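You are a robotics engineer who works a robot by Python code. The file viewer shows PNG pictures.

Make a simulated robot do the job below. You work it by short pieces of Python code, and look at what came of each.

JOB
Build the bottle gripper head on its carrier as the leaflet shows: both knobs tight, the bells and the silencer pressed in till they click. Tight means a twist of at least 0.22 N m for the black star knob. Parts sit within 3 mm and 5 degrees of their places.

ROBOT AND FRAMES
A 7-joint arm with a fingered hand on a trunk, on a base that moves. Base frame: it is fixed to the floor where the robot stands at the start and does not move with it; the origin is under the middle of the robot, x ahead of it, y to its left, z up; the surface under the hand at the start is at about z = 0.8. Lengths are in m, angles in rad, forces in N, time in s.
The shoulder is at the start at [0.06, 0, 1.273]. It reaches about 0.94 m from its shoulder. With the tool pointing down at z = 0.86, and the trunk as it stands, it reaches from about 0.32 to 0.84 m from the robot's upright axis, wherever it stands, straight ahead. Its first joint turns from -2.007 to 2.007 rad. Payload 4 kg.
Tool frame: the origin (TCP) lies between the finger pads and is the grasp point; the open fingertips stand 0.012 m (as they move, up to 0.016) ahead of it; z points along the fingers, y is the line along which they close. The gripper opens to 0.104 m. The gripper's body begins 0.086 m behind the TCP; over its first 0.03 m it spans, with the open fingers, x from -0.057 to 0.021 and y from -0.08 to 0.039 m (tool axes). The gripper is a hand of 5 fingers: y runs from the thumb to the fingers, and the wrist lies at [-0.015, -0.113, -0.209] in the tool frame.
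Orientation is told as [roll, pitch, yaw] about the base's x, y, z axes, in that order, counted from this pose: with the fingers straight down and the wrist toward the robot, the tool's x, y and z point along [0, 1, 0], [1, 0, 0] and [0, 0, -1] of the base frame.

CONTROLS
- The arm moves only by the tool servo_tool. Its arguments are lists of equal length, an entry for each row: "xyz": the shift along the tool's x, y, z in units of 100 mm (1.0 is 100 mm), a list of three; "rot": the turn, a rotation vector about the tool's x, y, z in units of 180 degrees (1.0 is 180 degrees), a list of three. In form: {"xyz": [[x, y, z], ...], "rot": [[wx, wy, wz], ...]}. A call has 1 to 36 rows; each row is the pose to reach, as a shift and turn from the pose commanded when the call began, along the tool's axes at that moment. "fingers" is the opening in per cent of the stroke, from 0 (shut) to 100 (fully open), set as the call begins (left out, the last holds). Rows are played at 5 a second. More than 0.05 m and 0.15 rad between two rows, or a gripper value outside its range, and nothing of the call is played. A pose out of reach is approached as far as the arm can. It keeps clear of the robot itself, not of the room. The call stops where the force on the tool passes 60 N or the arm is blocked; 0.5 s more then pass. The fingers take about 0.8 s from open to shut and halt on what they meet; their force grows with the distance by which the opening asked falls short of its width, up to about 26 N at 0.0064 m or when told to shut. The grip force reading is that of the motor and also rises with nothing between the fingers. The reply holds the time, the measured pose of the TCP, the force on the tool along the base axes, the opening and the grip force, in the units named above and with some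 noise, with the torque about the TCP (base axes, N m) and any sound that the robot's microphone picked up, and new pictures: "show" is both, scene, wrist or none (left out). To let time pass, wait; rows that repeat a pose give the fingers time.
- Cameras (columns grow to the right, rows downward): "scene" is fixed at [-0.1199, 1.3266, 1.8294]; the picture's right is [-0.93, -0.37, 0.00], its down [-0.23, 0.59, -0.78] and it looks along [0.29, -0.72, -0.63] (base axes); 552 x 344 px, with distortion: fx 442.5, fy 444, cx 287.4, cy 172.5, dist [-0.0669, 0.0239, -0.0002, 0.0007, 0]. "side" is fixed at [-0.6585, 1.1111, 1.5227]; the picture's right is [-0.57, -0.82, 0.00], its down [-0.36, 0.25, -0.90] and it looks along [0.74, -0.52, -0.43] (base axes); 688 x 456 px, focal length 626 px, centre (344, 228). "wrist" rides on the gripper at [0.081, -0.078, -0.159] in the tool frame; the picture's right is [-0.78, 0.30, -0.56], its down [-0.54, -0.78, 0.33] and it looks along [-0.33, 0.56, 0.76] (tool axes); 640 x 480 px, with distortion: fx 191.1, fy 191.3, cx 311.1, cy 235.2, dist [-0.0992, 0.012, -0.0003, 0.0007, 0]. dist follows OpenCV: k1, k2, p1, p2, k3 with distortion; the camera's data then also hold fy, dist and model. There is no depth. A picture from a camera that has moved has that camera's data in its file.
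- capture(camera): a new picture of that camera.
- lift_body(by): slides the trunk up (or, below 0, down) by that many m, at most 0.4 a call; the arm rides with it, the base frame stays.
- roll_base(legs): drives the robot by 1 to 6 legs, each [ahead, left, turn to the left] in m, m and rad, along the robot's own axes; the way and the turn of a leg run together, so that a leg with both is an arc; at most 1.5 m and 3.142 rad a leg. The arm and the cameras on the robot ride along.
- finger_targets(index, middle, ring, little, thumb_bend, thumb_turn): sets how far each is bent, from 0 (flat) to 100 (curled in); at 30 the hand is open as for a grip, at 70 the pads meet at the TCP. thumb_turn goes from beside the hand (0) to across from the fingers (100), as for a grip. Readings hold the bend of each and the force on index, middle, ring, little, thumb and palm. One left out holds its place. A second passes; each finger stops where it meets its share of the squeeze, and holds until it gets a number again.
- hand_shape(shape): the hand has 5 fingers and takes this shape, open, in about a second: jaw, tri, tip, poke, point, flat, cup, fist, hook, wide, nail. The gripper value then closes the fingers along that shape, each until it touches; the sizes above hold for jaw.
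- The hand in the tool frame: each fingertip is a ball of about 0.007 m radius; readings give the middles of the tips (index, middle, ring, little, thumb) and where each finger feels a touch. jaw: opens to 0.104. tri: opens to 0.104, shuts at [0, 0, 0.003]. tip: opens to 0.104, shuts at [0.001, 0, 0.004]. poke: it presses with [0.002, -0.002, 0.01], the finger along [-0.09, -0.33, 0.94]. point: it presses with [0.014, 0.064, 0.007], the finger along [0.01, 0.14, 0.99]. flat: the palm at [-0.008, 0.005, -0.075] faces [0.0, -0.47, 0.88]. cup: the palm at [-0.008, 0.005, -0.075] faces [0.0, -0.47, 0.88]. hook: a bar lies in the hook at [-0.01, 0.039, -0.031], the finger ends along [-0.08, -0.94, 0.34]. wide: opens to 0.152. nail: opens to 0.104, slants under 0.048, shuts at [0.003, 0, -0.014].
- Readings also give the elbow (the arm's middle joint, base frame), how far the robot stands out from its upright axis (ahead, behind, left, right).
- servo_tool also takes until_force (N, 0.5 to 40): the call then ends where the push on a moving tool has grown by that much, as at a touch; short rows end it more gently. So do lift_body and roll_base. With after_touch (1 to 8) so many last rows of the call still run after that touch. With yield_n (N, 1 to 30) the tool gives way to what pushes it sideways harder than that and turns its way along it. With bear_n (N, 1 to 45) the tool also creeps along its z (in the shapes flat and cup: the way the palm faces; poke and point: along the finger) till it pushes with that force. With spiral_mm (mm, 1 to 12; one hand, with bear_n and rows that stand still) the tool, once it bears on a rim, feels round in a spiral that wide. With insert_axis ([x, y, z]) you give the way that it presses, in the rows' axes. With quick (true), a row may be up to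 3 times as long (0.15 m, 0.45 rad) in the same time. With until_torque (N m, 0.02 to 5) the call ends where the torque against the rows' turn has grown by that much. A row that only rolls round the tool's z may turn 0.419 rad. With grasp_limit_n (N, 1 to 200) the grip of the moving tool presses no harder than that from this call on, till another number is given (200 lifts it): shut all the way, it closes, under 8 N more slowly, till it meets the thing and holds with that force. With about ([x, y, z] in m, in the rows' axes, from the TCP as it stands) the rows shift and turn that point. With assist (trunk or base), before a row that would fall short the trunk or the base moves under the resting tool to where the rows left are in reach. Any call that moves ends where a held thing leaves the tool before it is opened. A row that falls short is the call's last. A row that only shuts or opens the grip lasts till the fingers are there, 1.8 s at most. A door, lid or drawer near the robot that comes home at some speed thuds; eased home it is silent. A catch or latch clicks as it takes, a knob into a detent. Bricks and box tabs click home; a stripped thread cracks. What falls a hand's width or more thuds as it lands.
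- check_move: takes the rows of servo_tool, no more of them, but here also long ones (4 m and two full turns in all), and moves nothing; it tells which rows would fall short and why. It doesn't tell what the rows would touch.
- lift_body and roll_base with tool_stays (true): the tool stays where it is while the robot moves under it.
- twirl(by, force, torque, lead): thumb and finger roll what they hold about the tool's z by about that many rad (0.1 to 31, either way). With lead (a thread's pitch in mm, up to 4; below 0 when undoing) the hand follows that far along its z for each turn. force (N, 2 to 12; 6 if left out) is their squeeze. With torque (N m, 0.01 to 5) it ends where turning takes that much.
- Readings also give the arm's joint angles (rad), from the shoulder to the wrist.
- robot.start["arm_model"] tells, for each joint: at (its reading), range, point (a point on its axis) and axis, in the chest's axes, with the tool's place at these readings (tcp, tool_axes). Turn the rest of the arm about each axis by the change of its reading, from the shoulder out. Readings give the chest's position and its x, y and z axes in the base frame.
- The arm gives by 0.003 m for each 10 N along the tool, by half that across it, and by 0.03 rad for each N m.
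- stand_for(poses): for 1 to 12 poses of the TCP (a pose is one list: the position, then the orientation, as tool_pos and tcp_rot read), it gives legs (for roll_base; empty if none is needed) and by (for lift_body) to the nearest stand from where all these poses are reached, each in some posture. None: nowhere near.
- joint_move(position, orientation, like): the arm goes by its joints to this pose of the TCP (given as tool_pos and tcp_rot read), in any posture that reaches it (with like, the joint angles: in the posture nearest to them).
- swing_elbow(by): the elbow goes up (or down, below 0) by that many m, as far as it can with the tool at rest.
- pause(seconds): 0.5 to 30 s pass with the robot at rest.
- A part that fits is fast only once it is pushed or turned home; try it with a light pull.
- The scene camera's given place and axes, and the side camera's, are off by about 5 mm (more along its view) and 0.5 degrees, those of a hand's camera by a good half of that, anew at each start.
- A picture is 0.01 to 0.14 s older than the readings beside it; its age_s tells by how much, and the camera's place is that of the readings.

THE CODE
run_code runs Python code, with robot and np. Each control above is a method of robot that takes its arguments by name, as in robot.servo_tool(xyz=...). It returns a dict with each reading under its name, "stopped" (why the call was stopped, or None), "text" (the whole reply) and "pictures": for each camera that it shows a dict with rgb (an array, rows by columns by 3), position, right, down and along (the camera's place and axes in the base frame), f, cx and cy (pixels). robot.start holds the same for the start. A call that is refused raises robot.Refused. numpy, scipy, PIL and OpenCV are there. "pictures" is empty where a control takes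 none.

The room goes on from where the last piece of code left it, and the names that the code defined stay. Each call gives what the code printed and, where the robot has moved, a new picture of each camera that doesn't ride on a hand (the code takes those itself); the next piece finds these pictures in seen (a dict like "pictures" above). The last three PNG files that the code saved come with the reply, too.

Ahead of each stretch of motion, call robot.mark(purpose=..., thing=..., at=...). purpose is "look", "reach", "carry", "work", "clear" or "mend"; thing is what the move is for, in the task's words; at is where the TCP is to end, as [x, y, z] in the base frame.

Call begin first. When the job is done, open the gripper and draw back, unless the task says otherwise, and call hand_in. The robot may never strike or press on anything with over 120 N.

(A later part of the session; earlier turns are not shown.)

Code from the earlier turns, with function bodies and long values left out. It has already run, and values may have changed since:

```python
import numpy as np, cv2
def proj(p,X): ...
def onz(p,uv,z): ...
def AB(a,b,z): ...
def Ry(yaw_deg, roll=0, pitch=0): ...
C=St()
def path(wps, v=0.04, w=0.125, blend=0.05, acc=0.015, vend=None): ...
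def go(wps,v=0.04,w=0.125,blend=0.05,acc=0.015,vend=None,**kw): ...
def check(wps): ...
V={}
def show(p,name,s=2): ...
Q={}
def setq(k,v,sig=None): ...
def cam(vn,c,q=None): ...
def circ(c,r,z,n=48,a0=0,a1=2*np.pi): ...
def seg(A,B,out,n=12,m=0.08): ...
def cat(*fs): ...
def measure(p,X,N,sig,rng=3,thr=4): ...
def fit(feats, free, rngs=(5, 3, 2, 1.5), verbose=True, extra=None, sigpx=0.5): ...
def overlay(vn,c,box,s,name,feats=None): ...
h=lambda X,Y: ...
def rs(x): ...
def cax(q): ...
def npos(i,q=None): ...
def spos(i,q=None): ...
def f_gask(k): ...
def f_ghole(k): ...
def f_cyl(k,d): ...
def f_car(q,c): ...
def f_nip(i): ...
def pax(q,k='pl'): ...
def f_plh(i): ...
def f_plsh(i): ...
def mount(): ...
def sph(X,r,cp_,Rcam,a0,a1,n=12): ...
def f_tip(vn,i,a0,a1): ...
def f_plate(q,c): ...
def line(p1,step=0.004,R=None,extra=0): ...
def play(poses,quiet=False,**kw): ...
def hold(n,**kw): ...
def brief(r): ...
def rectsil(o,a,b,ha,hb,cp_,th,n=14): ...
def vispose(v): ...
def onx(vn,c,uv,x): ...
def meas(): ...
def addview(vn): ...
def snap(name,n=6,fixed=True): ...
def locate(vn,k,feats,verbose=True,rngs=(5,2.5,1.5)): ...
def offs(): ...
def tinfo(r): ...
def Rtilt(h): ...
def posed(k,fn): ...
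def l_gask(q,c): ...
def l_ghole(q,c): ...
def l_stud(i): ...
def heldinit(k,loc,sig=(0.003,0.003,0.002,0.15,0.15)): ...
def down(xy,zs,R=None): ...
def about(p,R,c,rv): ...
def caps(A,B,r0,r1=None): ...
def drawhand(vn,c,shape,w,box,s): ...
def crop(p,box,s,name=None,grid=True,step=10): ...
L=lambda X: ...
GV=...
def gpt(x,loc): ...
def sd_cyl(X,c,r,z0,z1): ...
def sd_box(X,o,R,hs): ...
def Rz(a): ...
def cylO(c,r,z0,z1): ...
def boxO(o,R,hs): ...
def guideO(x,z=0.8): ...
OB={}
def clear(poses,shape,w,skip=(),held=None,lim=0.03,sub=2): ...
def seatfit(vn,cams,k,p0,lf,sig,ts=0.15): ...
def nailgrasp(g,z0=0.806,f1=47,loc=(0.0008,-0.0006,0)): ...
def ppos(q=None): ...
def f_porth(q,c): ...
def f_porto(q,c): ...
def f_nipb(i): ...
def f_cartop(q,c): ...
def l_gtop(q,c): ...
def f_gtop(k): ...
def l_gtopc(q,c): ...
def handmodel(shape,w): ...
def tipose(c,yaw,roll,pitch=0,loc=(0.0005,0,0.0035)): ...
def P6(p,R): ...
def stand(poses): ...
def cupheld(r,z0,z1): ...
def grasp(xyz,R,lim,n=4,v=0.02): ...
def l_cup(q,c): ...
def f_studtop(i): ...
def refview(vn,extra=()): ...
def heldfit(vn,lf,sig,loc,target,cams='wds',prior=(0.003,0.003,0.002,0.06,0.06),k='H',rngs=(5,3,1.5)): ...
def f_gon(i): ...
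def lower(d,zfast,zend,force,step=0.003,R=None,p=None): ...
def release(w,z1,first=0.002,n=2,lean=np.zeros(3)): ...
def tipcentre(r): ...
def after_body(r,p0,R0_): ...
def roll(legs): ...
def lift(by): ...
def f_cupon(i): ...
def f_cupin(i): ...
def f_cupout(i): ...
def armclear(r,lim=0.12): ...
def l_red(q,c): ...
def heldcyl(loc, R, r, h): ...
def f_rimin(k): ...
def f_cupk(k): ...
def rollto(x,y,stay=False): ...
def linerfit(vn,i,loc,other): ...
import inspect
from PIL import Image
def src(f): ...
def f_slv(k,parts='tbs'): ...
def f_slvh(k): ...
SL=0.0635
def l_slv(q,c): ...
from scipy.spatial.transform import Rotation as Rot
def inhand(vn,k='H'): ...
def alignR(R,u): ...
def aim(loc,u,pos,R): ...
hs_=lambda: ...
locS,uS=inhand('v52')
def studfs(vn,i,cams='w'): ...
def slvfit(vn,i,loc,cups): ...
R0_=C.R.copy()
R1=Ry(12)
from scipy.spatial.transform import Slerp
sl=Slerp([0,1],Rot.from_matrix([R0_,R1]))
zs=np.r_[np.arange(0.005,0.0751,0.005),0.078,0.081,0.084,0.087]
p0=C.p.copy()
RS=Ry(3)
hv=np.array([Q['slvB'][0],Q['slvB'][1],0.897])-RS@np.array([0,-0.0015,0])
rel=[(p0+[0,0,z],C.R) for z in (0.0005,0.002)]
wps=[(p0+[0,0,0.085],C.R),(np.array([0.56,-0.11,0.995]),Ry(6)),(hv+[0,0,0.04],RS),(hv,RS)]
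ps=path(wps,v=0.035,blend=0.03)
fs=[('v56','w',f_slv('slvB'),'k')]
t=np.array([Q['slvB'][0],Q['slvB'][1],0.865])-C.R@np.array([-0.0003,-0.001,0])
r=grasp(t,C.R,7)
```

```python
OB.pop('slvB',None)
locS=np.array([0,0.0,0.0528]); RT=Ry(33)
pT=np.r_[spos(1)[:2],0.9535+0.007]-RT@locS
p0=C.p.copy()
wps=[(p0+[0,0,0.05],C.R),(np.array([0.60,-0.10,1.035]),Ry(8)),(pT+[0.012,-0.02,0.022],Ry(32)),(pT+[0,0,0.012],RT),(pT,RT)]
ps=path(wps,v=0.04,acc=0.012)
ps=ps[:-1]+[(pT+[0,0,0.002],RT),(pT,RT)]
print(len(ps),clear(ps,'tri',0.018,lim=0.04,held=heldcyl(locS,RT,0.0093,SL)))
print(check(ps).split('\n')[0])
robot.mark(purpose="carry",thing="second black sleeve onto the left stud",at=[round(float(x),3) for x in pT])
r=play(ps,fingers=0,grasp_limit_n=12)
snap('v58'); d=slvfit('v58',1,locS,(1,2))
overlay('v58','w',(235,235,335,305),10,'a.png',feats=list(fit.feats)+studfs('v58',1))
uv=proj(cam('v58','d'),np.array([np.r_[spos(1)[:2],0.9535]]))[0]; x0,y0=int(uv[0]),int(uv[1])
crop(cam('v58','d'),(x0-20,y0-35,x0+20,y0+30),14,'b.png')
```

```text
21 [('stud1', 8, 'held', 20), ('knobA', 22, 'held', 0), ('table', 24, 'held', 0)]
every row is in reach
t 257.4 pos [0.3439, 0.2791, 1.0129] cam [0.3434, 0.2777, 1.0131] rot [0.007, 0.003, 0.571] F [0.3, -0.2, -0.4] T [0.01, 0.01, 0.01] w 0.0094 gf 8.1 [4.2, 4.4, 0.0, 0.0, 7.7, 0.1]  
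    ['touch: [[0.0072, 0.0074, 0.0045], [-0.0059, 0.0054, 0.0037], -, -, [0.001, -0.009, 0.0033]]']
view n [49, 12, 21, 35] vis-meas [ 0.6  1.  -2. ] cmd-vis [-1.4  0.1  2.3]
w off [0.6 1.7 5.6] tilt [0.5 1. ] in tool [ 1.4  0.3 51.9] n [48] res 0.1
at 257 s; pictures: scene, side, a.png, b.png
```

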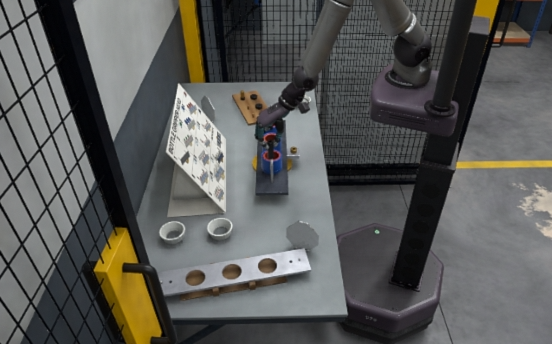

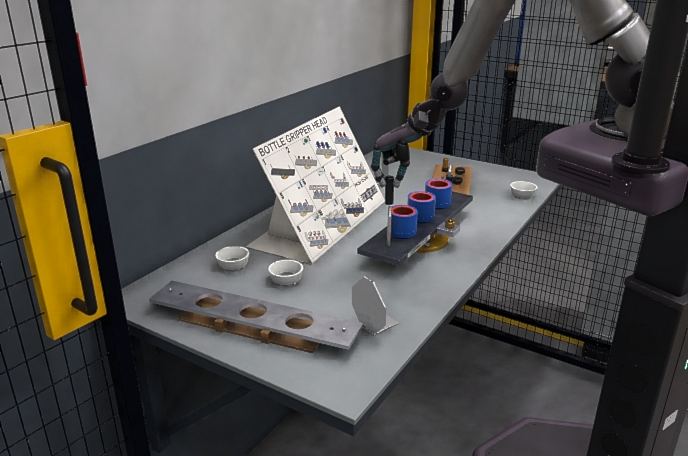

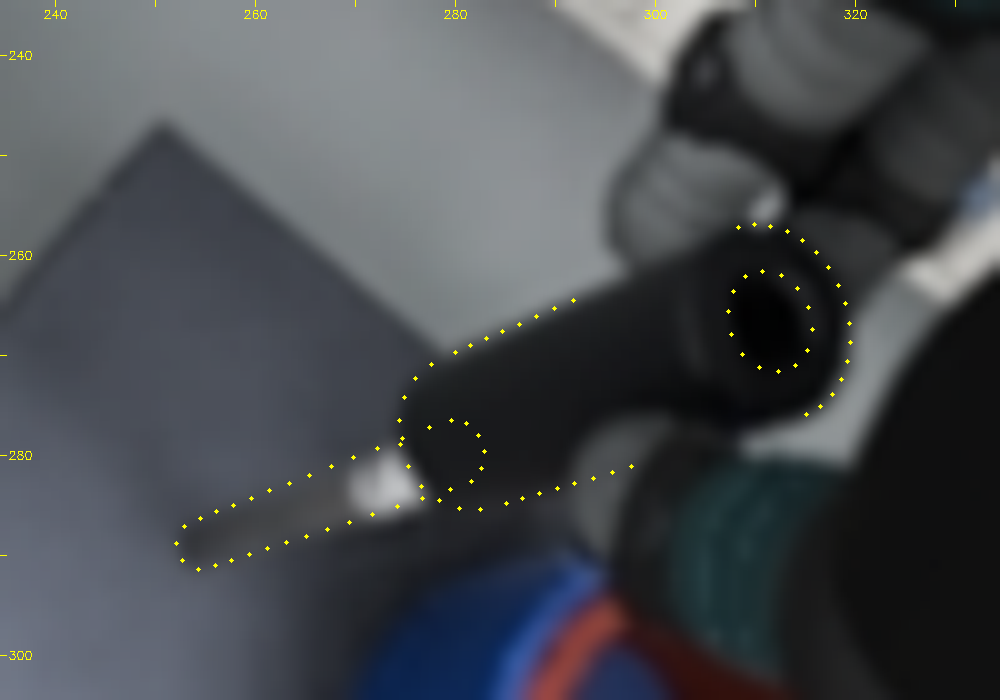

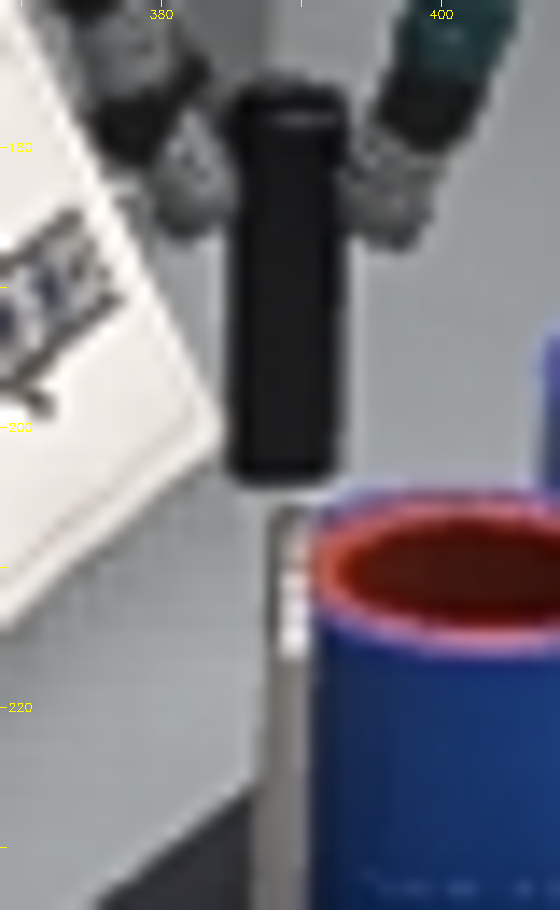

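```python
p0=C.p.copy()+[-0.0004,-0.0012,0]
zs=np.r_[0.001,0.003,0.005,0.0065,0.008,0.010,0.013,0.017,np.arange(0.022,0.1021,0.005),0.105,0.108,0.111]
ps=[(p0-[0,0,z],C.R) for z in zs]
r=play(ps,until_force=5)
print(C.p-p0)
snap('v59'); crop(cam('v59','w'),(220,200,380,340),6,'a.png')
```

```text
t 263.4 pos [0.3436, 0.2786, 0.9047] cam [0.3443, 0.2778, 0.9062] rot [0.007, 0.001, 0.571] F [-1.6, 0.1, 3.9] T [0.03, -0.05, -0.01] w 0.0102 gf 11.6 [6.3, 5.3, 0.0, 0.0, 12.0, 0.1]  
    ['touch: [[0.0068, 0.0074, 0.0045], [-0.0058, 0.0054, 0.0041], -, -, [0.0009, -0.01, 0.0028]]']
[ 0.     0.    -0.111]
at 263 s; pictures: scene, side, a.png
```

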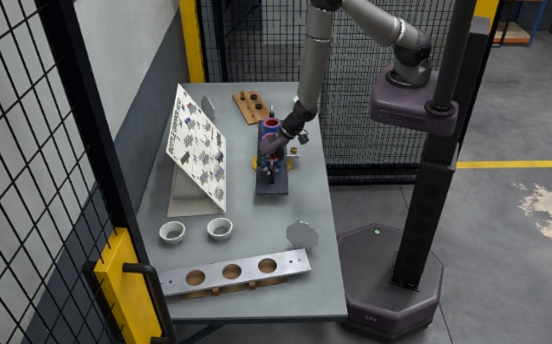

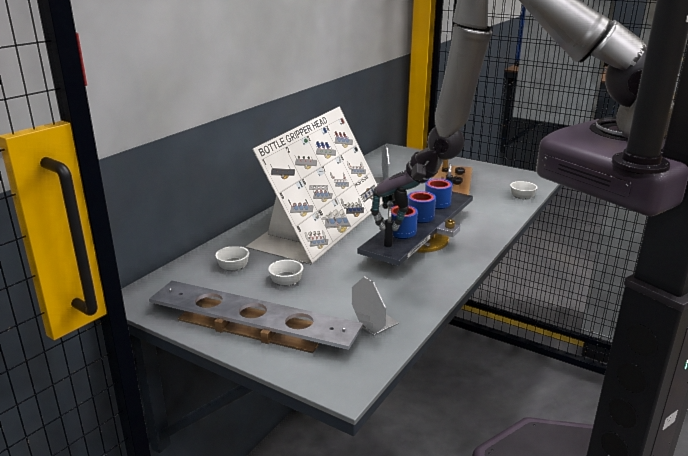

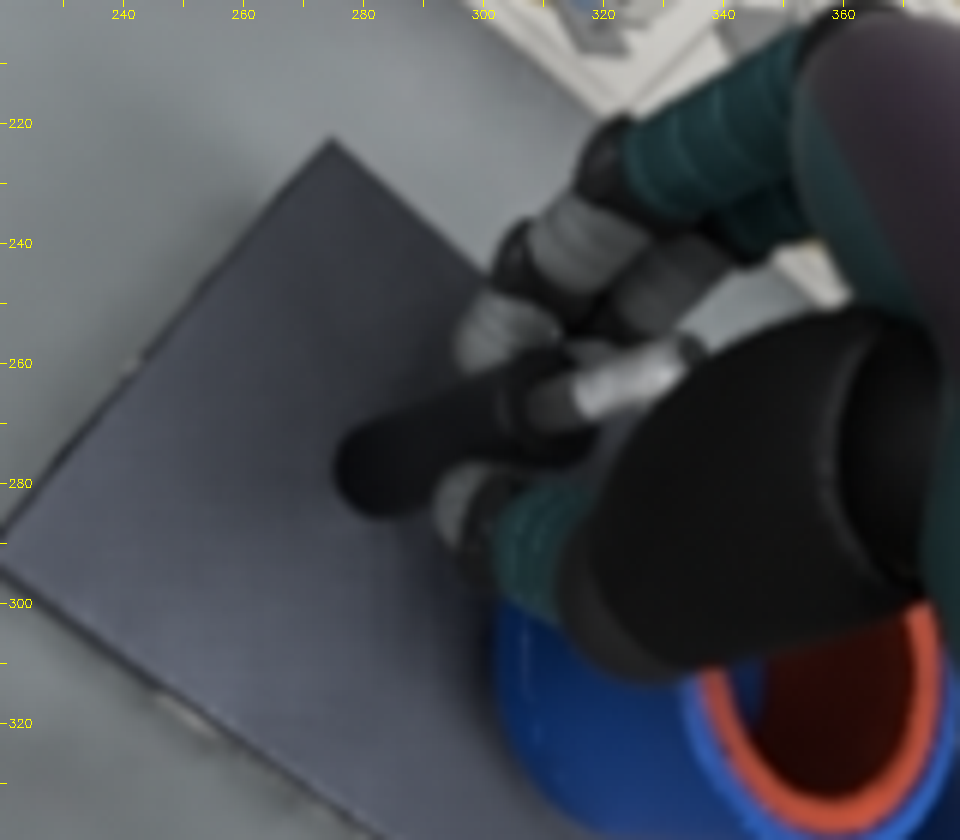

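```python
print([k for k in r.keys()])
print(r['chest'] if 'chest' in r else None)
def hd2(d): return np.array([np.cos(np.radians(d)),np.sin(np.radians(d)),0])
CH=np.array([-0.069,-0.020,0])
cc=np.array([Q['car'][0],Q['car'][1],0]); pc=np.array([Q['pl'][0],Q['pl'][1],0])
Z=lambda z: np.array([0,0,z])
def trycheck(base,wps):
    dlt=np.r_[base,0]-CH
    return check([(np.array(p)-dlt,R) for p,R in wps]).split('\n')[0]
seqP=[(np.array([0.42,0.38,1.0]),Ry(33)),(pc+Z(0.95),Ry(123.6)),(pc+Z(0.828),Ry(123.6)),(pc+Z(0.98),Ry(123.6)),(AB(0.45,0.25,1.0),Ry(75)),(cc+Z(1.0),Ry(22.85)),(cc+Z(0.92),Ry(22.85))]
for base in ((-0.02,0.08),(0.0,0.08),(0.02,0.08),(0.02,0.04),(0.04,0.06),(0.0,0.12)):
    print(base,trycheck(base,seqP))
```

```text
['stopped', 'text', 't', 'tool_pos', 'tcp_rot', 'force', 'wrist_torque', 'gripper_width', 'finger_force', 'shape', 'bend', 'finger forces', 'fingertips', 'touch', 'joint angles', 'elbow', "joints allow a turn about the tool's z of", 'trunk travel left (down, up)', 'robot x, y, heading', 'stands out', 'chest position', 'chest axes', 'pictures']
None
(-0.02, 0.08) every row is in reach
(0.0, 0.08) every row is in reach
(0.02, 0.08) every row is in reach
(0.02, 0.04) every row is in reach
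(0.04, 0.06) every row is in reach
(0.0, 0.12) every row is in reach
at 263 s; pictures: scene, side
```

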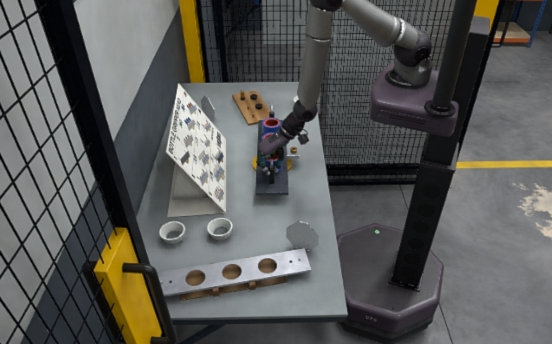

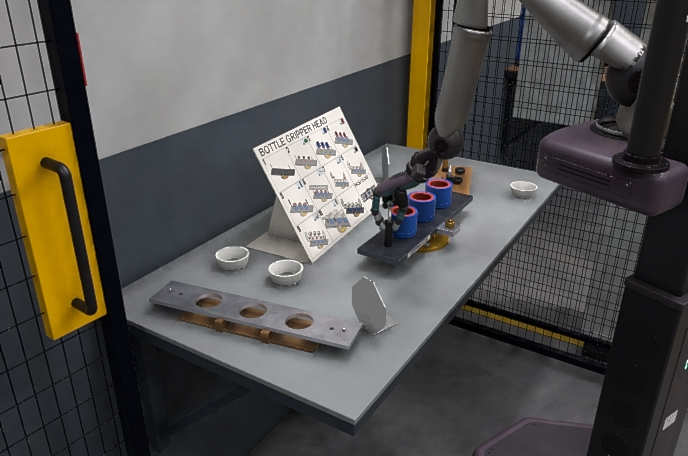

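```python
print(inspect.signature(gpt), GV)
print(r["joints allow a turn about the tool's z of"], r['joint angles'], r['chest position'], r['robot x, y, heading'])
for vn in ('v36','v50','v56'):
    p=cam(vn,'w'); uv=proj(p,np.array([[0.79,-0.045,0.85]]))[0]; print(vn,uv)
    R_=90 if vn=='v36' else 50
    x0,y0=int(max(0,uv[0]-R_)),int(max(0,uv[1]-R_))
    crop(p,(x0,y0,x0+2*R_,y0+2*R_),int(900/(2*R_)),vn+'.png')
```

```text
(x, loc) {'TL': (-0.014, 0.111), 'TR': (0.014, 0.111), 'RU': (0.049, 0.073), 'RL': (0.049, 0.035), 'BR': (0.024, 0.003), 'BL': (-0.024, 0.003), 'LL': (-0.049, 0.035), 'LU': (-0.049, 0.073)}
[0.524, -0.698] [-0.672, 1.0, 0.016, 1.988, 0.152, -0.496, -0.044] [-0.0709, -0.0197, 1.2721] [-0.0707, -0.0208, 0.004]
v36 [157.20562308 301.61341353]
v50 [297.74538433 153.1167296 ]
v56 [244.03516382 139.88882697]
at 263 s; pictures: v36.png, v50.png, v56.png
```

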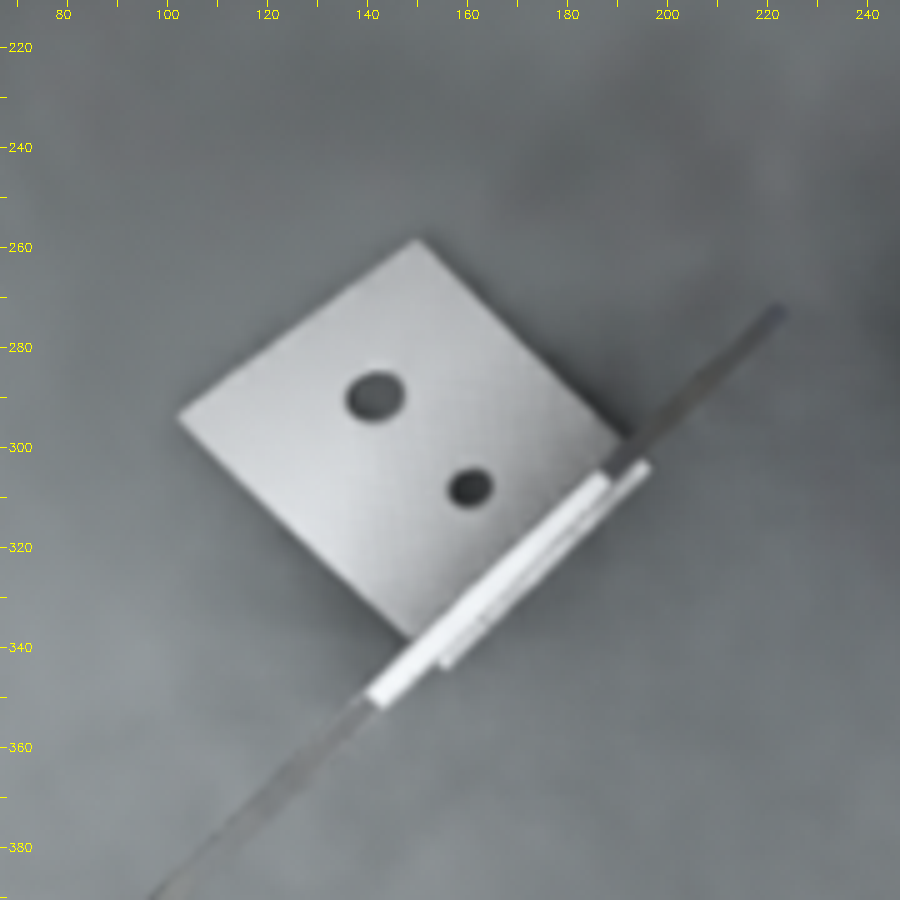

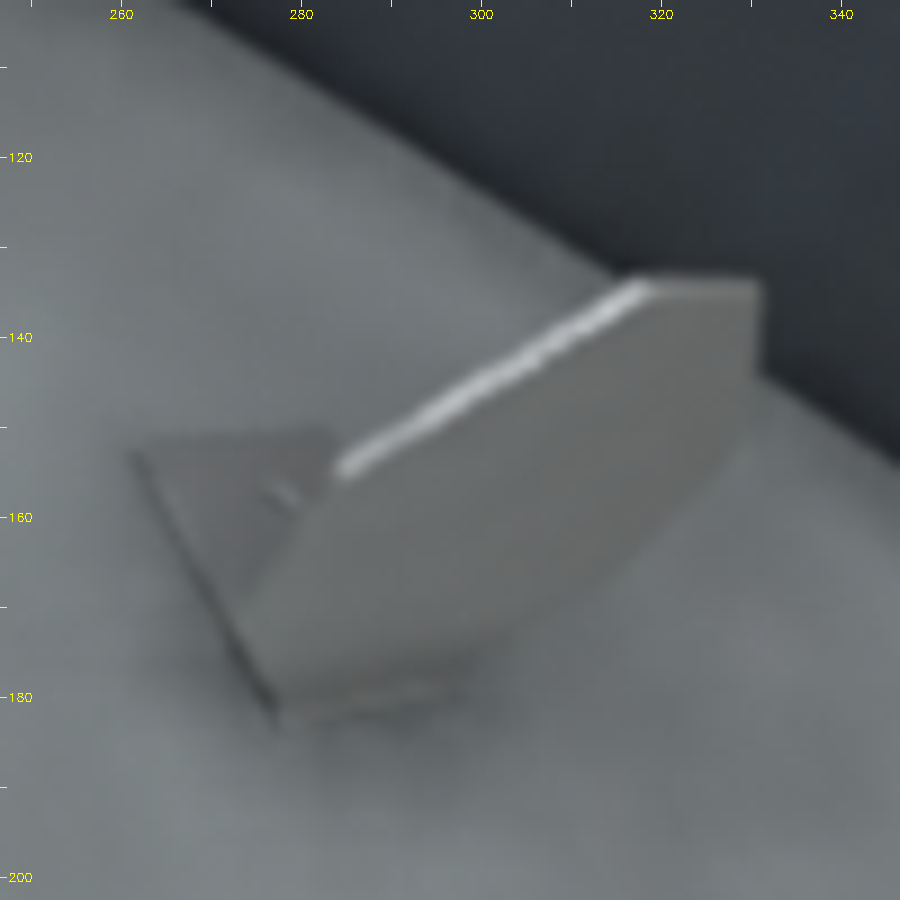

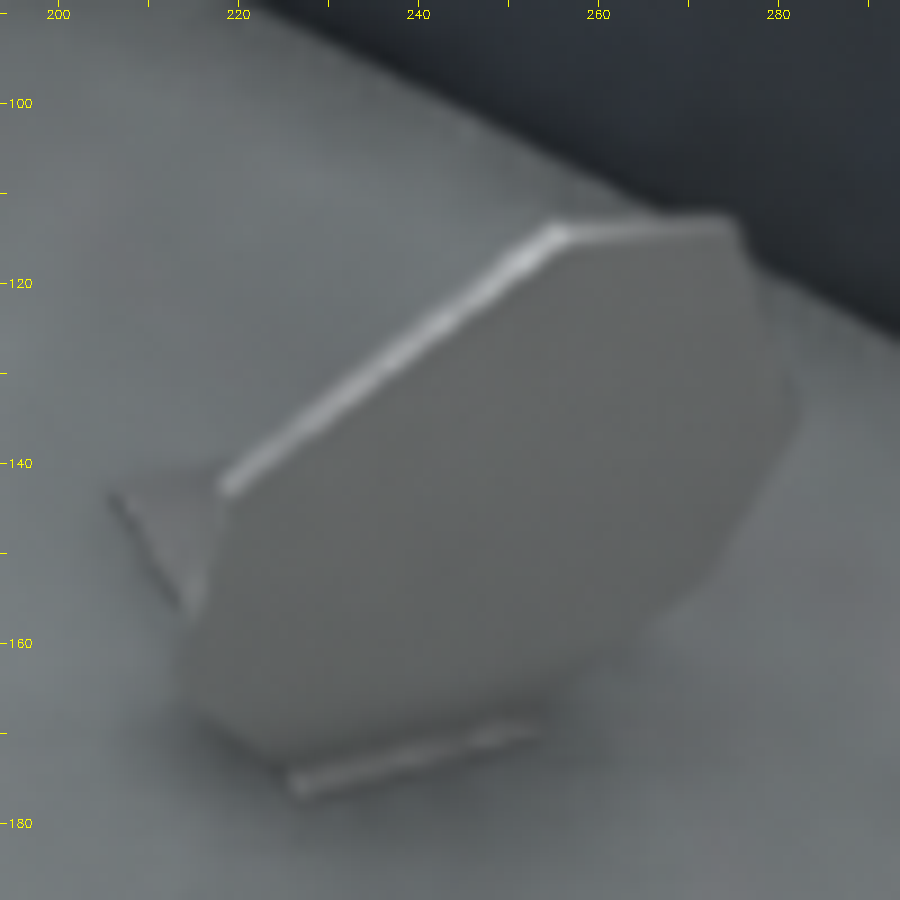

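```python
p=cam('v36','w')
for nm_,uv,z in (('c1',(150,258),0.803),('c2',(102,294),0.803),('big',(141.5,290),0.803),('small',(160.6,308),0.803),('e1',(196.5,303),0.803),('e2',(155.5,344.5),0.803),('t1',(141.5,350.3),0.911),('t2',(187,306),0.911)):
    print(nm_,np.round(onz(p,np.array([uv],float),z),4))
setq('gf',[0.020,0.025,0.0045,0.0033,0.025,0.003])   # u0, half width, big r, small r, hole pitch, thickness
def l_gfoot(q,c):
    u0,hw,rb,rs_,pit,th=q['gf']
    A=np.array([-u0,-hw,th]);B=np.array([-u0,hw,th])
    return cat(seg(A,B,[-1,0,0],12),seg(A,[0.036,-hw,th],[0,-1,0],12),seg(B,[0.036,hw,th],[0,1,0],12))
def l_gholes(q,c):
    u0,hw,rb,rs_,pit,th=q['gf']
    return cat(circ([0,0],rb,th,16),circ([pit,0],rs_,th,12))
def flat(k,fn,z=None):
    def f(q,c):
        x,y,a=q[k][:3]; R=Rot.from_rotvec([0,0,a]).as_matrix(); o=np.array([x,y,q['zt'][0] if z is None else z])
        X,N=fn(q,R.T@(c-o)); return X@R.T+o,N@R.T
    return f
big=onz(p,np.array([[141.5,290.]]),0.803).ravel(); sm=onz(p,np.array([[160.6,308.]]),0.803).ravel()
setq('gd2',[big[0],big[1],np.arctan2(*(sm-big)[1::-1])])
setq('gf',Q['gf'],[0.002,0.002,0.001,0.001,0.001,0.0001])
fit([('v36','w',flat('gd2',l_gfoot),'l'),('v36','w',flat('gd2',l_gholes),'k')],['gd2','gf'],rngs=(3,1.5))
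print(np.degrees(Q['gd2'][2]))
overlay('v36','w',(90,245,220,360),7,'a.png')
```

```text
c1 [ 0.828  -0.0163  0.803 ]
c2 [0.7837 0.0053 0.803 ]
big [ 0.7968 -0.0229  0.803 ]
small [ 0.7859 -0.0452  0.803 ]
e1 [ 0.7992 -0.0749  0.803 ]
e2 [ 0.7541 -0.0535  0.803 ]
t1 [ 0.7656 -0.0537  0.911 ]
t2 [ 0.7909 -0.0661  0.911 ]
n 64 med|e| 0.037
  gd2 [ 0.7969 -0.0231 -2.0352] +- [0.1 0.2 4.5]
  gf [0.0197 0.0247 0.0048 0.0036 0.0249 0.003 ] +- [0.2 0.1 0.1 0.1 0.2 0.1]
-116.60800213355336
at 263 s; pictures: a.png
```

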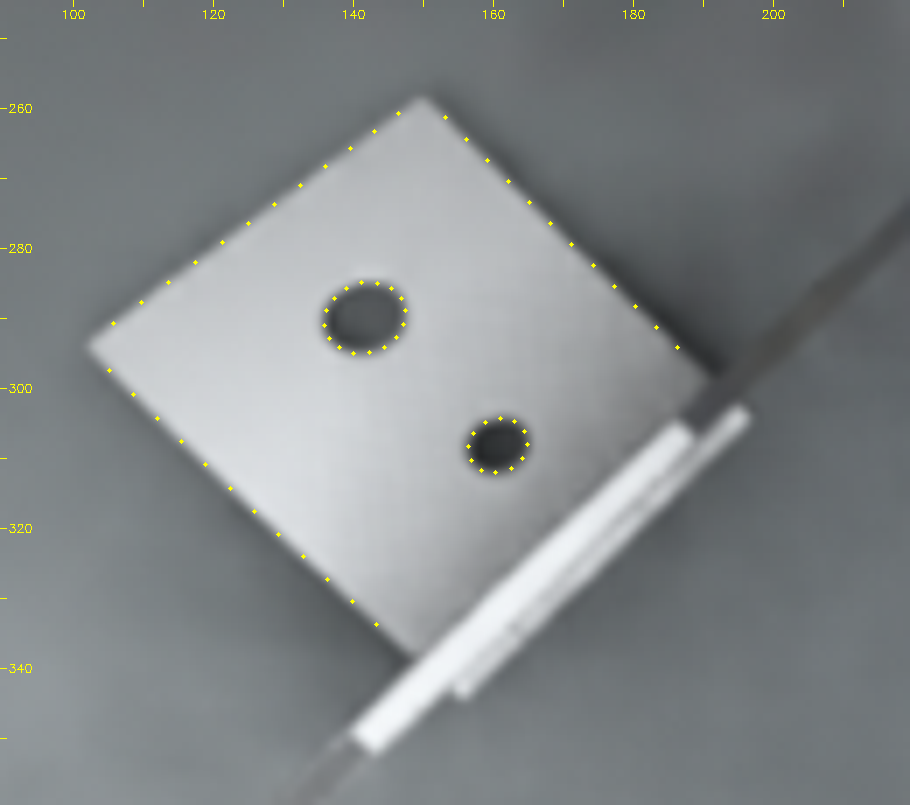

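```python
CH=np.array([-0.0707,-0.0203,0])
g2=np.r_[Q['gd2'][:2],0]+0.0413*hd2(-116.6); g1=np.r_[Q['gd1'][:2],0]+0.0413*hd2(93.6)
t1=np.r_[spos(1)[:2],0]+0.0413*hd2(112.85); t2=np.r_[spos(2)[:2],0]-0.0413*hd2(112.85)
mid=[(cc+Z(1.08),Ry(40))]
seqs={'g1':mid+[(g1+Z(0.97),Ry(93.6)),(g1+Z(0.895),Ry(93.6)),(g1+Z(1.05),Ry(93.6)),(t1+Z(1.07),Ry(112.85)),(t1+Z(1.02),Ry(112.85))]}
for ln in (0,-15,-30):
    seqs['g2_%d'%ln]=mid+[(g2+Z(0.96),Ry(63.4,ln)),(g2+Z(0.895),Ry(63.4,ln)),(g2+Z(1.0)+[-0.05,0,0],Ry(63.4,ln)),(t2+Z(1.07),Ry(112.85,ln)),(t2+Z(1.02),Ry(112.85,ln))]
seqs['kB']=mid+[(np.r_[Q['knobB'],0.9],Ry(-20)),(np.r_[Q['knobB'],0.82],Ry(-20))]
seqs['sil']=mid+[(np.r_[Q['sil'],0.9],Ry(-20)),(np.r_[Q['sil'],0.84],Ry(-20))]
seqs['wA']=mid+[(np.r_[Q['whiteA'],0.9],Ry(50)),(np.r_[Q['whiteA'],0.82],Ry(50))]
for base in ((0.02,0.06),(0.04,0.04),(0.06,0.03)):
    print(base,'P',trycheck(base,seqP)[:150])
    for k,s_ in seqs.items(): print('  ',k,trycheck(base,s_)[:170])
```

```text
(0.02, 0.06) P every row is in reach
   g1 every row is in reach
   g2_0 would fall short: row 2, 3 (row 2: joint 4 at its end (1 is at the shoulder); short by 0.008 m and 0.0 rad; another posture of the arm reaches the last pose; with assist 
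   g2_-15 every row is in reach
   g2_-30 every row is in reach
   kB every row is in reach
   sil every row is in reach
   wA every row is in reach
(0.04, 0.04) P every row is in reach
   g1 every row is in reach
   g2_0 every row is in reach
   g2_-15 every row is in reach
   g2_-30 every row is in reach
   kB every row is in reach
   sil every row is in reach
   wA every row is in reach
(0.06, 0.03) P every row is in reach
   g1 every row is in reach
   g2_0 every row is in reach
   g2_-15 every row is in reach
   g2_-30 every row is in reach
   kB every row is in reach
   sil every row is in reach
   wA every row is in reach
at 263 s; pictures: scene, side
```

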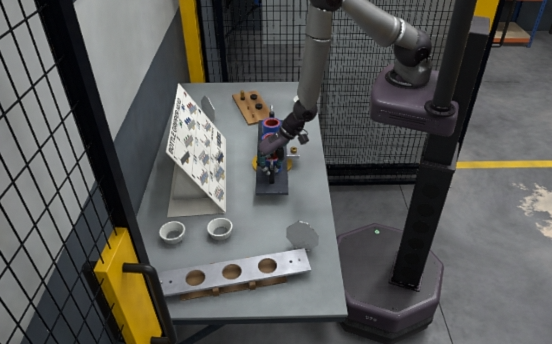

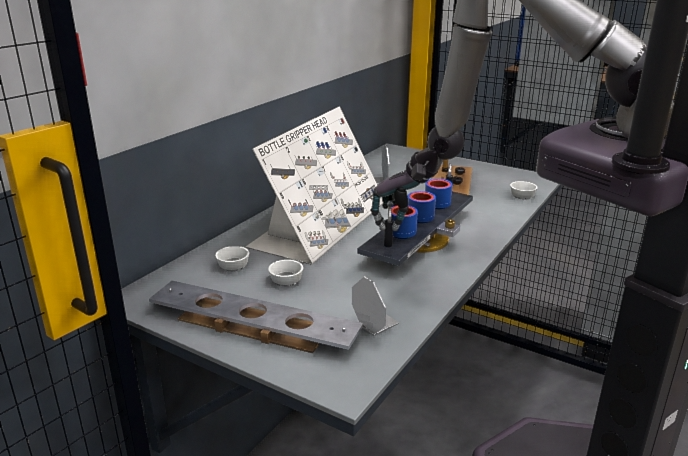

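```python
OB['slv1']=cylO(spos(1)[:2],0.0095,0.85,0.9175)
OB['gd2']=guideO(Q['gd2']) if len(inspect.signature(guideO).parameters)==1 else OB['gd2']
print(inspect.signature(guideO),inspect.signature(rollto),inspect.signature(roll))
NB=np.array([0.035,0.045]); dB=np.r_[NB-CH[:2],0]
p0=C.p.copy()
pre=pc+Z(0.985)-dB
wps=[(p0+[0,0,0.095],C.R),(np.array([0.28,0.42,1.005]),Ry(75)),(pre,Ry(123.6))]
ps=path(wps,v=0.04,blend=0.03)
print(len(ps),clear(ps,'tri',0.042,lim=0.06)); print(check(ps).split('\n')[0])
print(clear([(pre,Ry(123.6)),(pre+dB,Ry(123.6)),(pc+Z(0.86),Ry(123.6)),(pc+Z(0.8285),Ry(123.6))],'jaw',0.104,lim=0.06,sub=6))
```

```text
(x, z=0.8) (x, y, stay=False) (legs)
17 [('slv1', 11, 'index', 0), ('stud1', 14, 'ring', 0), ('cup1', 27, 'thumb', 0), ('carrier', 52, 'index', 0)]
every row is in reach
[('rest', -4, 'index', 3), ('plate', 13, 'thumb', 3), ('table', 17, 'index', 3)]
at 263 s; pictures: scene, side
```

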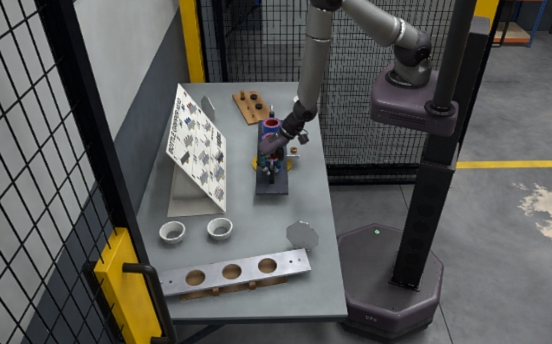

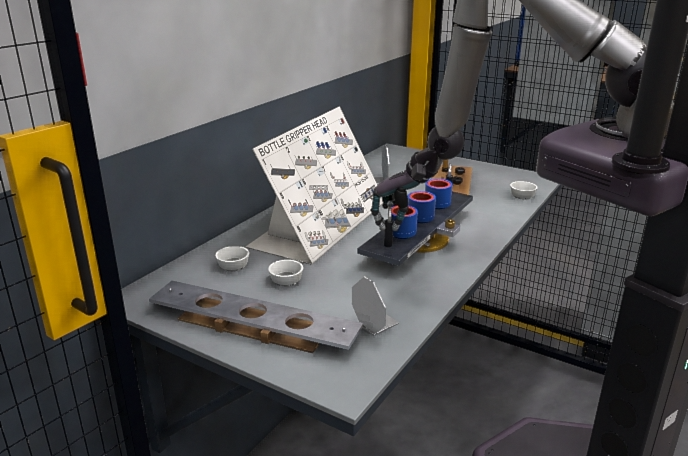

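```python
robot.mark(purpose="clear",thing="second black sleeve",at=[0.343,0.279,0.908])
r=play([(p0+[0,0,z],C.R) for z in (0.002,0.004)],fingers=42)
robot.mark(purpose="reach",thing="long plate",at=[0.310,0.652,0.985])
r=go(wps,v=0.04,blend=0.03)
r=rollto(*NB)
print(r['chest position'],r['robot x, y, heading'],C.p)
snap('v60')
show(V['v60']['w'],'w.png')
```

```text
t 264.3 pos [0.3434, 0.2773, 0.9071] cam [0.3435, 0.2767, 0.9073] rot [0.007, 0.003, 0.571] F [-0.3, -0.5, -0.3] T [0.01, 0.03, -0.01] w 0.0386 gf 0.0 [0.1, 0.0, 0.1, 0.0, 0.0, 0.0]  
t 268.3 pos [0.2082, 0.5836, 0.9868] cam [0.2073, 0.584, 0.9875] rot [0.001, -0.005, 2.15] F [-0.1, -0.3, 0.8] T [0.03, 0.0, 0.01] w 0.0432 gf 0.1 [0.1, 0.1, 0.0, 0.0, 0.1, 0.0]  
t 269.9 pos [0.3178, 0.648, 0.9856] cam [0.3165, 0.6474, 0.9871] rot [0.002, -0.009, 2.15] F [0.9, 0.0, 0.3] T [-0.01, -0.03, 0.02] w 0.0432 gf 0.0 [0.0, 0.0, 0.1, 0.0, 0.0, 0.0]  
[0.0373, 0.0418, 0.01] [0.0396, 0.0466, 1.2721]
[0.0396, 0.0466, 1.2721] [0.0373, 0.0418, 0.01] [0.31407983 0.65067872 0.98404567]
at 270 s; pictures: scene, side, w.png
```

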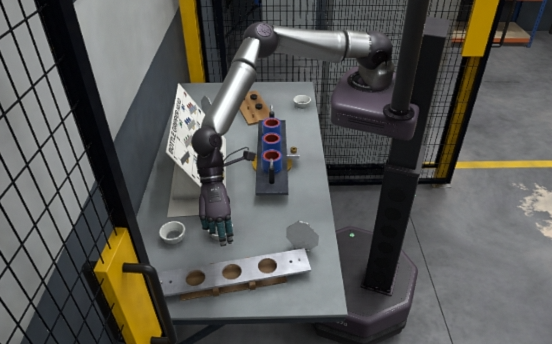

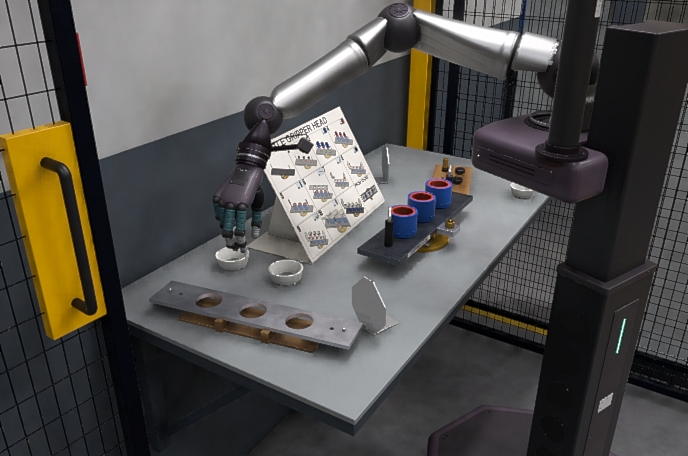

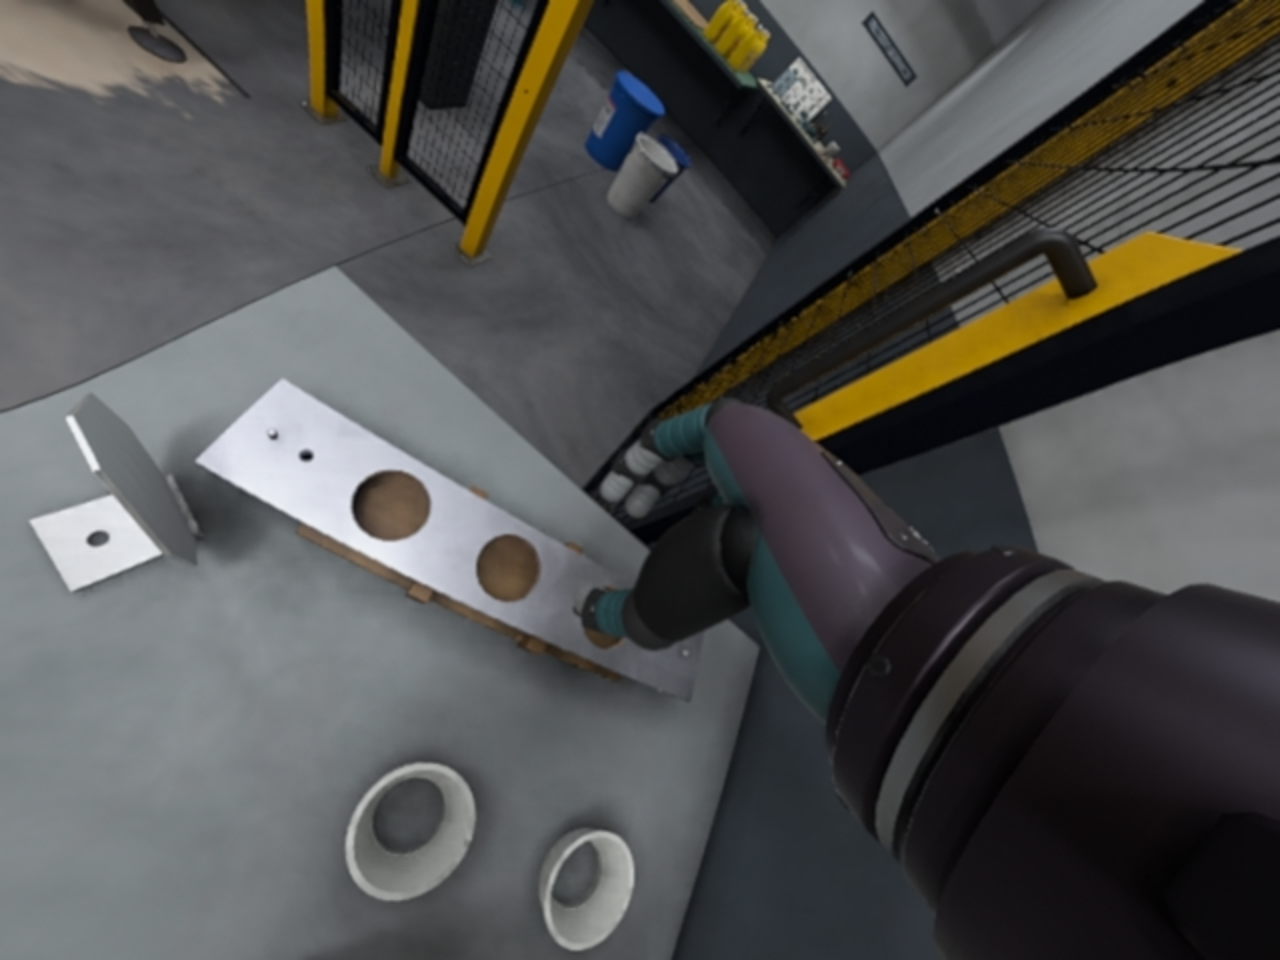

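```python
def posed6(k,fn):
    # k: x,y,z,tiltx,tilty,yaw
    def f(q,c):
        v=q[k]; R=Rot.from_rotvec([v[3],v[4],0]).as_matrix()@Rot.from_rotvec([0,0,v[5]]).as_matrix()
        X,N=fn(q,R.T@(c-v[:3])); return X@R.T+v[:3],N@R.T
    return f
setq('pd',[0.22,0.040,0.008,0.0265,0.1017,0.170,0.0048],[0.003,0.003,0.002,0.002,0.001,0.001,0.001]) # hl,hw,th,big r,pitch,stud pos, stud hole r
def l_ptop(x0=-1,x1=1,sides='nfab',n=30):
    def f(q,c):
        hl,hw,th=q['pd'][:3]; o=[]
        a,b=x0*hl,x1*hl
        if 'n' in sides: o.append(seg([a,-hw,0],[b,-hw,0],[0,-1,0],n,0.02))
        if 'f' in sides: o.append(seg([a,hw,0],[b,hw,0],[0,1,0],n,0.02))
        if 'a' in sides: o.append(seg([-hl,-hw,0],[-hl,hw,0],[-1,0,0],10))
        if 'b' in sides: o.append(seg([hl,-hw,0],[hl,hw,0],[1,0,0],10))
        return cat(*o)
    return f
def l_pbig(ids): return lambda q,c: cat(*[circ([i*q['pd'][4],0],q['pd'][3],0,28) for i in ids])
def l_psm(ids): return lambda q,c: cat(*[circ([i*q['pd'][5],0],q['pd'][6],0,12) for i in ids])
setq('P',[0.3103,0.6519,0.831,0,0,0.5862],[0.01,0.01,0.01,1e-4,1e-4,0.05])
fs=[('v60','w',posed6('P',l_ptop(-1,0.2,'nfa')),'l'),('v60','w',posed6('P',l_pbig([-1,0])),'k'),('v60','w',posed6('P',l_psm([-1])),'k')]
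fit(fs,['P','pd'],rngs=(4,2.5,1.5))
overlay('v60','w',(85,175,365,365),4,'a.png')
crop(cam('v60','w'),(190,270,330,350),8,'b.png')
```

```text
n 138 med|e| 0.06
  P [ 0.3092  0.652   0.8302 -0.      0.      0.5858] +- [0.2 0.5 1.6 0.1 0.1 1.1]
  pd [0.2201 0.0404 0.008  0.0273 0.1017 0.1699 0.004 ] +- [1.1 0.2 2.  0.2 0.5 0.8 0.2]
at 270 s; pictures: a.png, b.png
```

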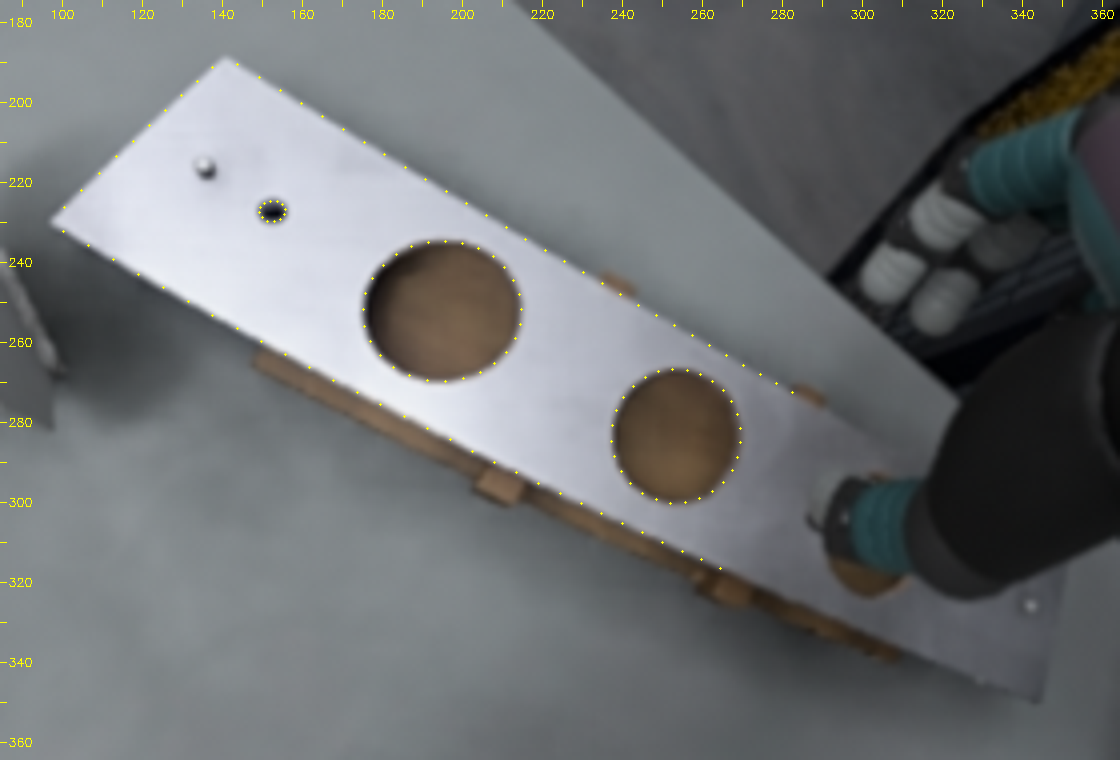

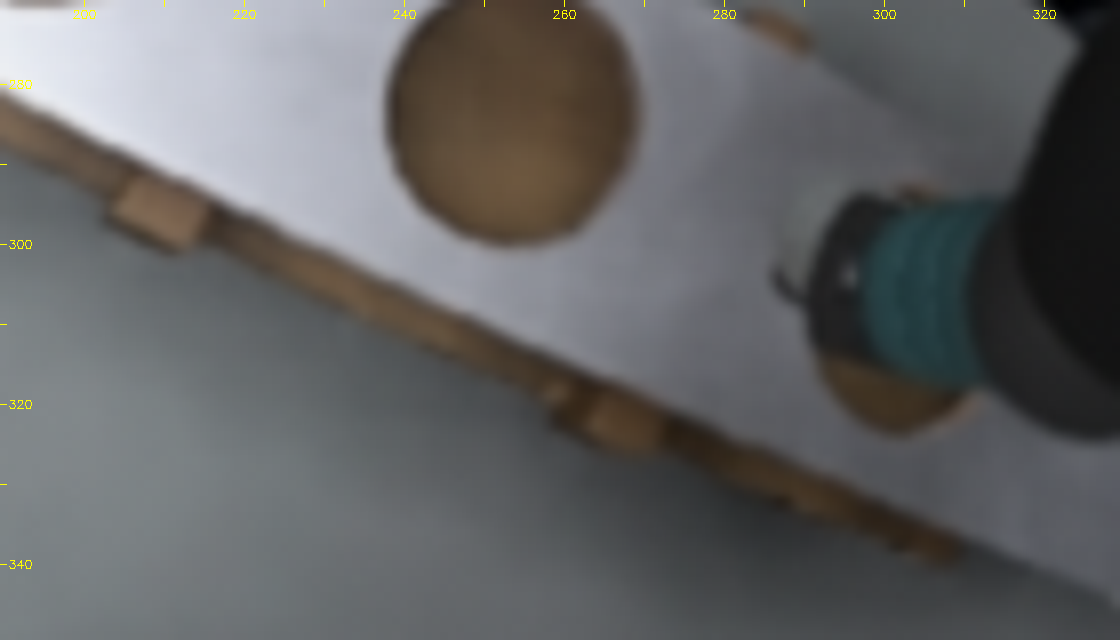

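```python
def PL(x,y,z):
    v=Q['P']; return v[:3]+Rot.from_rotvec([0,0,v[5]]).as_matrix()@np.array([x,y,z])
def toPL(X):
    v=Q['P']; return Rot.from_rotvec([0,0,v[5]]).as_matrix().T@(np.ravel(X)-v[:3])
for vn in V:
    if not vn.startswith('v') or 'w' not in V[vn]: continue
    p=cam(vn,'w'); X=np.array([PL(0,-0.04,0),PL(-0.22,-0.04,0)]); uv=proj(p,X); dist=np.linalg.norm(X[0]-p['position'])
    if 0<uv[0,0]<640 and 0<uv[0,1]<480 and dist<0.45: print(vn,uv.round().tolist(),round(dist,2),np.round(toPL(p['position']),2))
p=cam('v60','w')
for uv in ((204,296),(212,300.5),(207,291.5),(215.5,295.5),(263,323.5),(270.5,326),(265,319.5),(272.5,322.5),(235,242),(243,247)):
    print(uv,np.round(toPL(onz(p,np.array([uv],float),0.823)),4))
```

```text
v2 [[238.0, 154.0], [142.0, 224.0]] 0.44 [-0.28 -0.16  0.32]
v3 [[404.0, 270.0], [345.0, 378.0]] 0.4 [-0.3   0.13  0.19]
v4 [[428.0, 266.0], [380.0, 382.0]] 0.39 [-0.31  0.14  0.15]
v5 [[436.0, 265.0], [392.0, 386.0]] 0.39 [-0.31  0.14  0.14]
v6 [[435.0, 265.0], [391.0, 386.0]] 0.39 [-0.31  0.14  0.14]
v7 [[67.0, 53.0], [-1351.0, 16.0]] 0.44 [-0.25 -0.31  0.25]
v9 [[295.0, 42.0], [117.0, -66.0]] 0.45 [-0.2  -0.42  0.13]
v10 [[297.0, 38.0], [110.0, -86.0]] 0.44 [-0.2  -0.42  0.12]
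v14 [[231.0, 87.0], [-86.0, 184.0]] 0.29 [-0.2  -0.17  0.15]
v15 [[230.0, 77.0], [-184.0, 164.0]] 0.28 [-0.2  -0.17  0.14]
v20 [[389.0, 281.0], [296.0, 336.0]] 0.38 [-0.33  0.03  0.17]
v21 [[411.0, 280.0], [325.0, 346.0]] 0.36 [-0.33  0.04  0.13]
v22 [[411.0, 280.0], [325.0, 346.0]] 0.36 [-0.33  0.03  0.13]
v23 [[441.0, 303.0], [366.0, 410.0]] 0.38 [-0.32  0.1   0.14]
v24 [[443.0, 303.0], [369.0, 410.0]] 0.38 [-0.32  0.1   0.14]
v25 [[439.0, 302.0], [363.0, 408.0]] 0.38 [-0.32  0.1   0.15]
v28 [[270.0, 177.0], [98.0, 295.0]] 0.29 [-0.19 -0.1   0.21]
v29 [[84.0, 55.0], [-892.0, 36.0]] 0.45 [-0.25 -0.31  0.25]
v30 [[74.0, 39.0], [-1997.0, -177.0]] 0.43 [-0.25 -0.31  0.23]
v31 [[74.0, 39.0], [-2119.0, -203.0]] 0.43 [-0.25 -0.31  0.23]
v59 [[161.0, 79.0], [-46.0, 161.0]] 0.4 [-0.25 -0.25  0.23]
v60 [[243.0, 306.0], [97.0, 230.0]] 0.32 [-0.07 -0.08  0.31]
(204, 296) [-0.058  -0.0494 -0.0072]
(212, 300.5) [-0.0448 -0.0503 -0.0072]
(207, 291.5) [-0.0576 -0.042  -0.0072]
(215.5, 295.5) [-0.0439 -0.0418 -0.0072]
(263, 323.5) [ 0.0434 -0.05   -0.0072]
(270.5, 326) [ 0.0572 -0.049  -0.0072]
(265, 319.5) [ 0.044  -0.0432 -0.0072]
(272.5, 322.5) [ 0.0583 -0.0427 -0.0072]
(235, 242) [-0.0601  0.0487 -0.0072]
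(243, 247) [-0.0442  0.0482 -0.0072]
at 270 s; pictures: none, as the robot has not moved
```

```python
def drawpts(vn,c,box,s,name,sets):
    p=cam(vn,c); crop(p,box,s,name); a=np.array(Image.open(name).convert('RGB'))
    for X,col in sets:
        for u in proj(p,np.array(X)):
            if abs(u).max()<5000: cv2.circle(a,(int((u[0]-box[0]+0.5)*s),int((u[1]-box[1]+0.5)*s)),1,col,-1)
    Image.fromarray(a).save(name)
xs=np.linspace(-0.22,0.1,50)
sets=[([PL(x,-0.04,0) for x in xs],(255,255,0)),([PL(x,-0.04,-0.008) for x in xs],(255,0,255)),([PL(x,-0.049,0.8-Q['P'][2]) for x in xs],(0,255,255))]
drawpts('v14','w',(120,50,300,160),6,'a.png',sets)
drawpts('v28','w',(90,140,320,310),5,'b.png',sets)
drawpts('v9','w',(200,0,340,90),8,'c.png',sets)
```

```text
at 270 s; pictures: a.png, b.png, c.png
```

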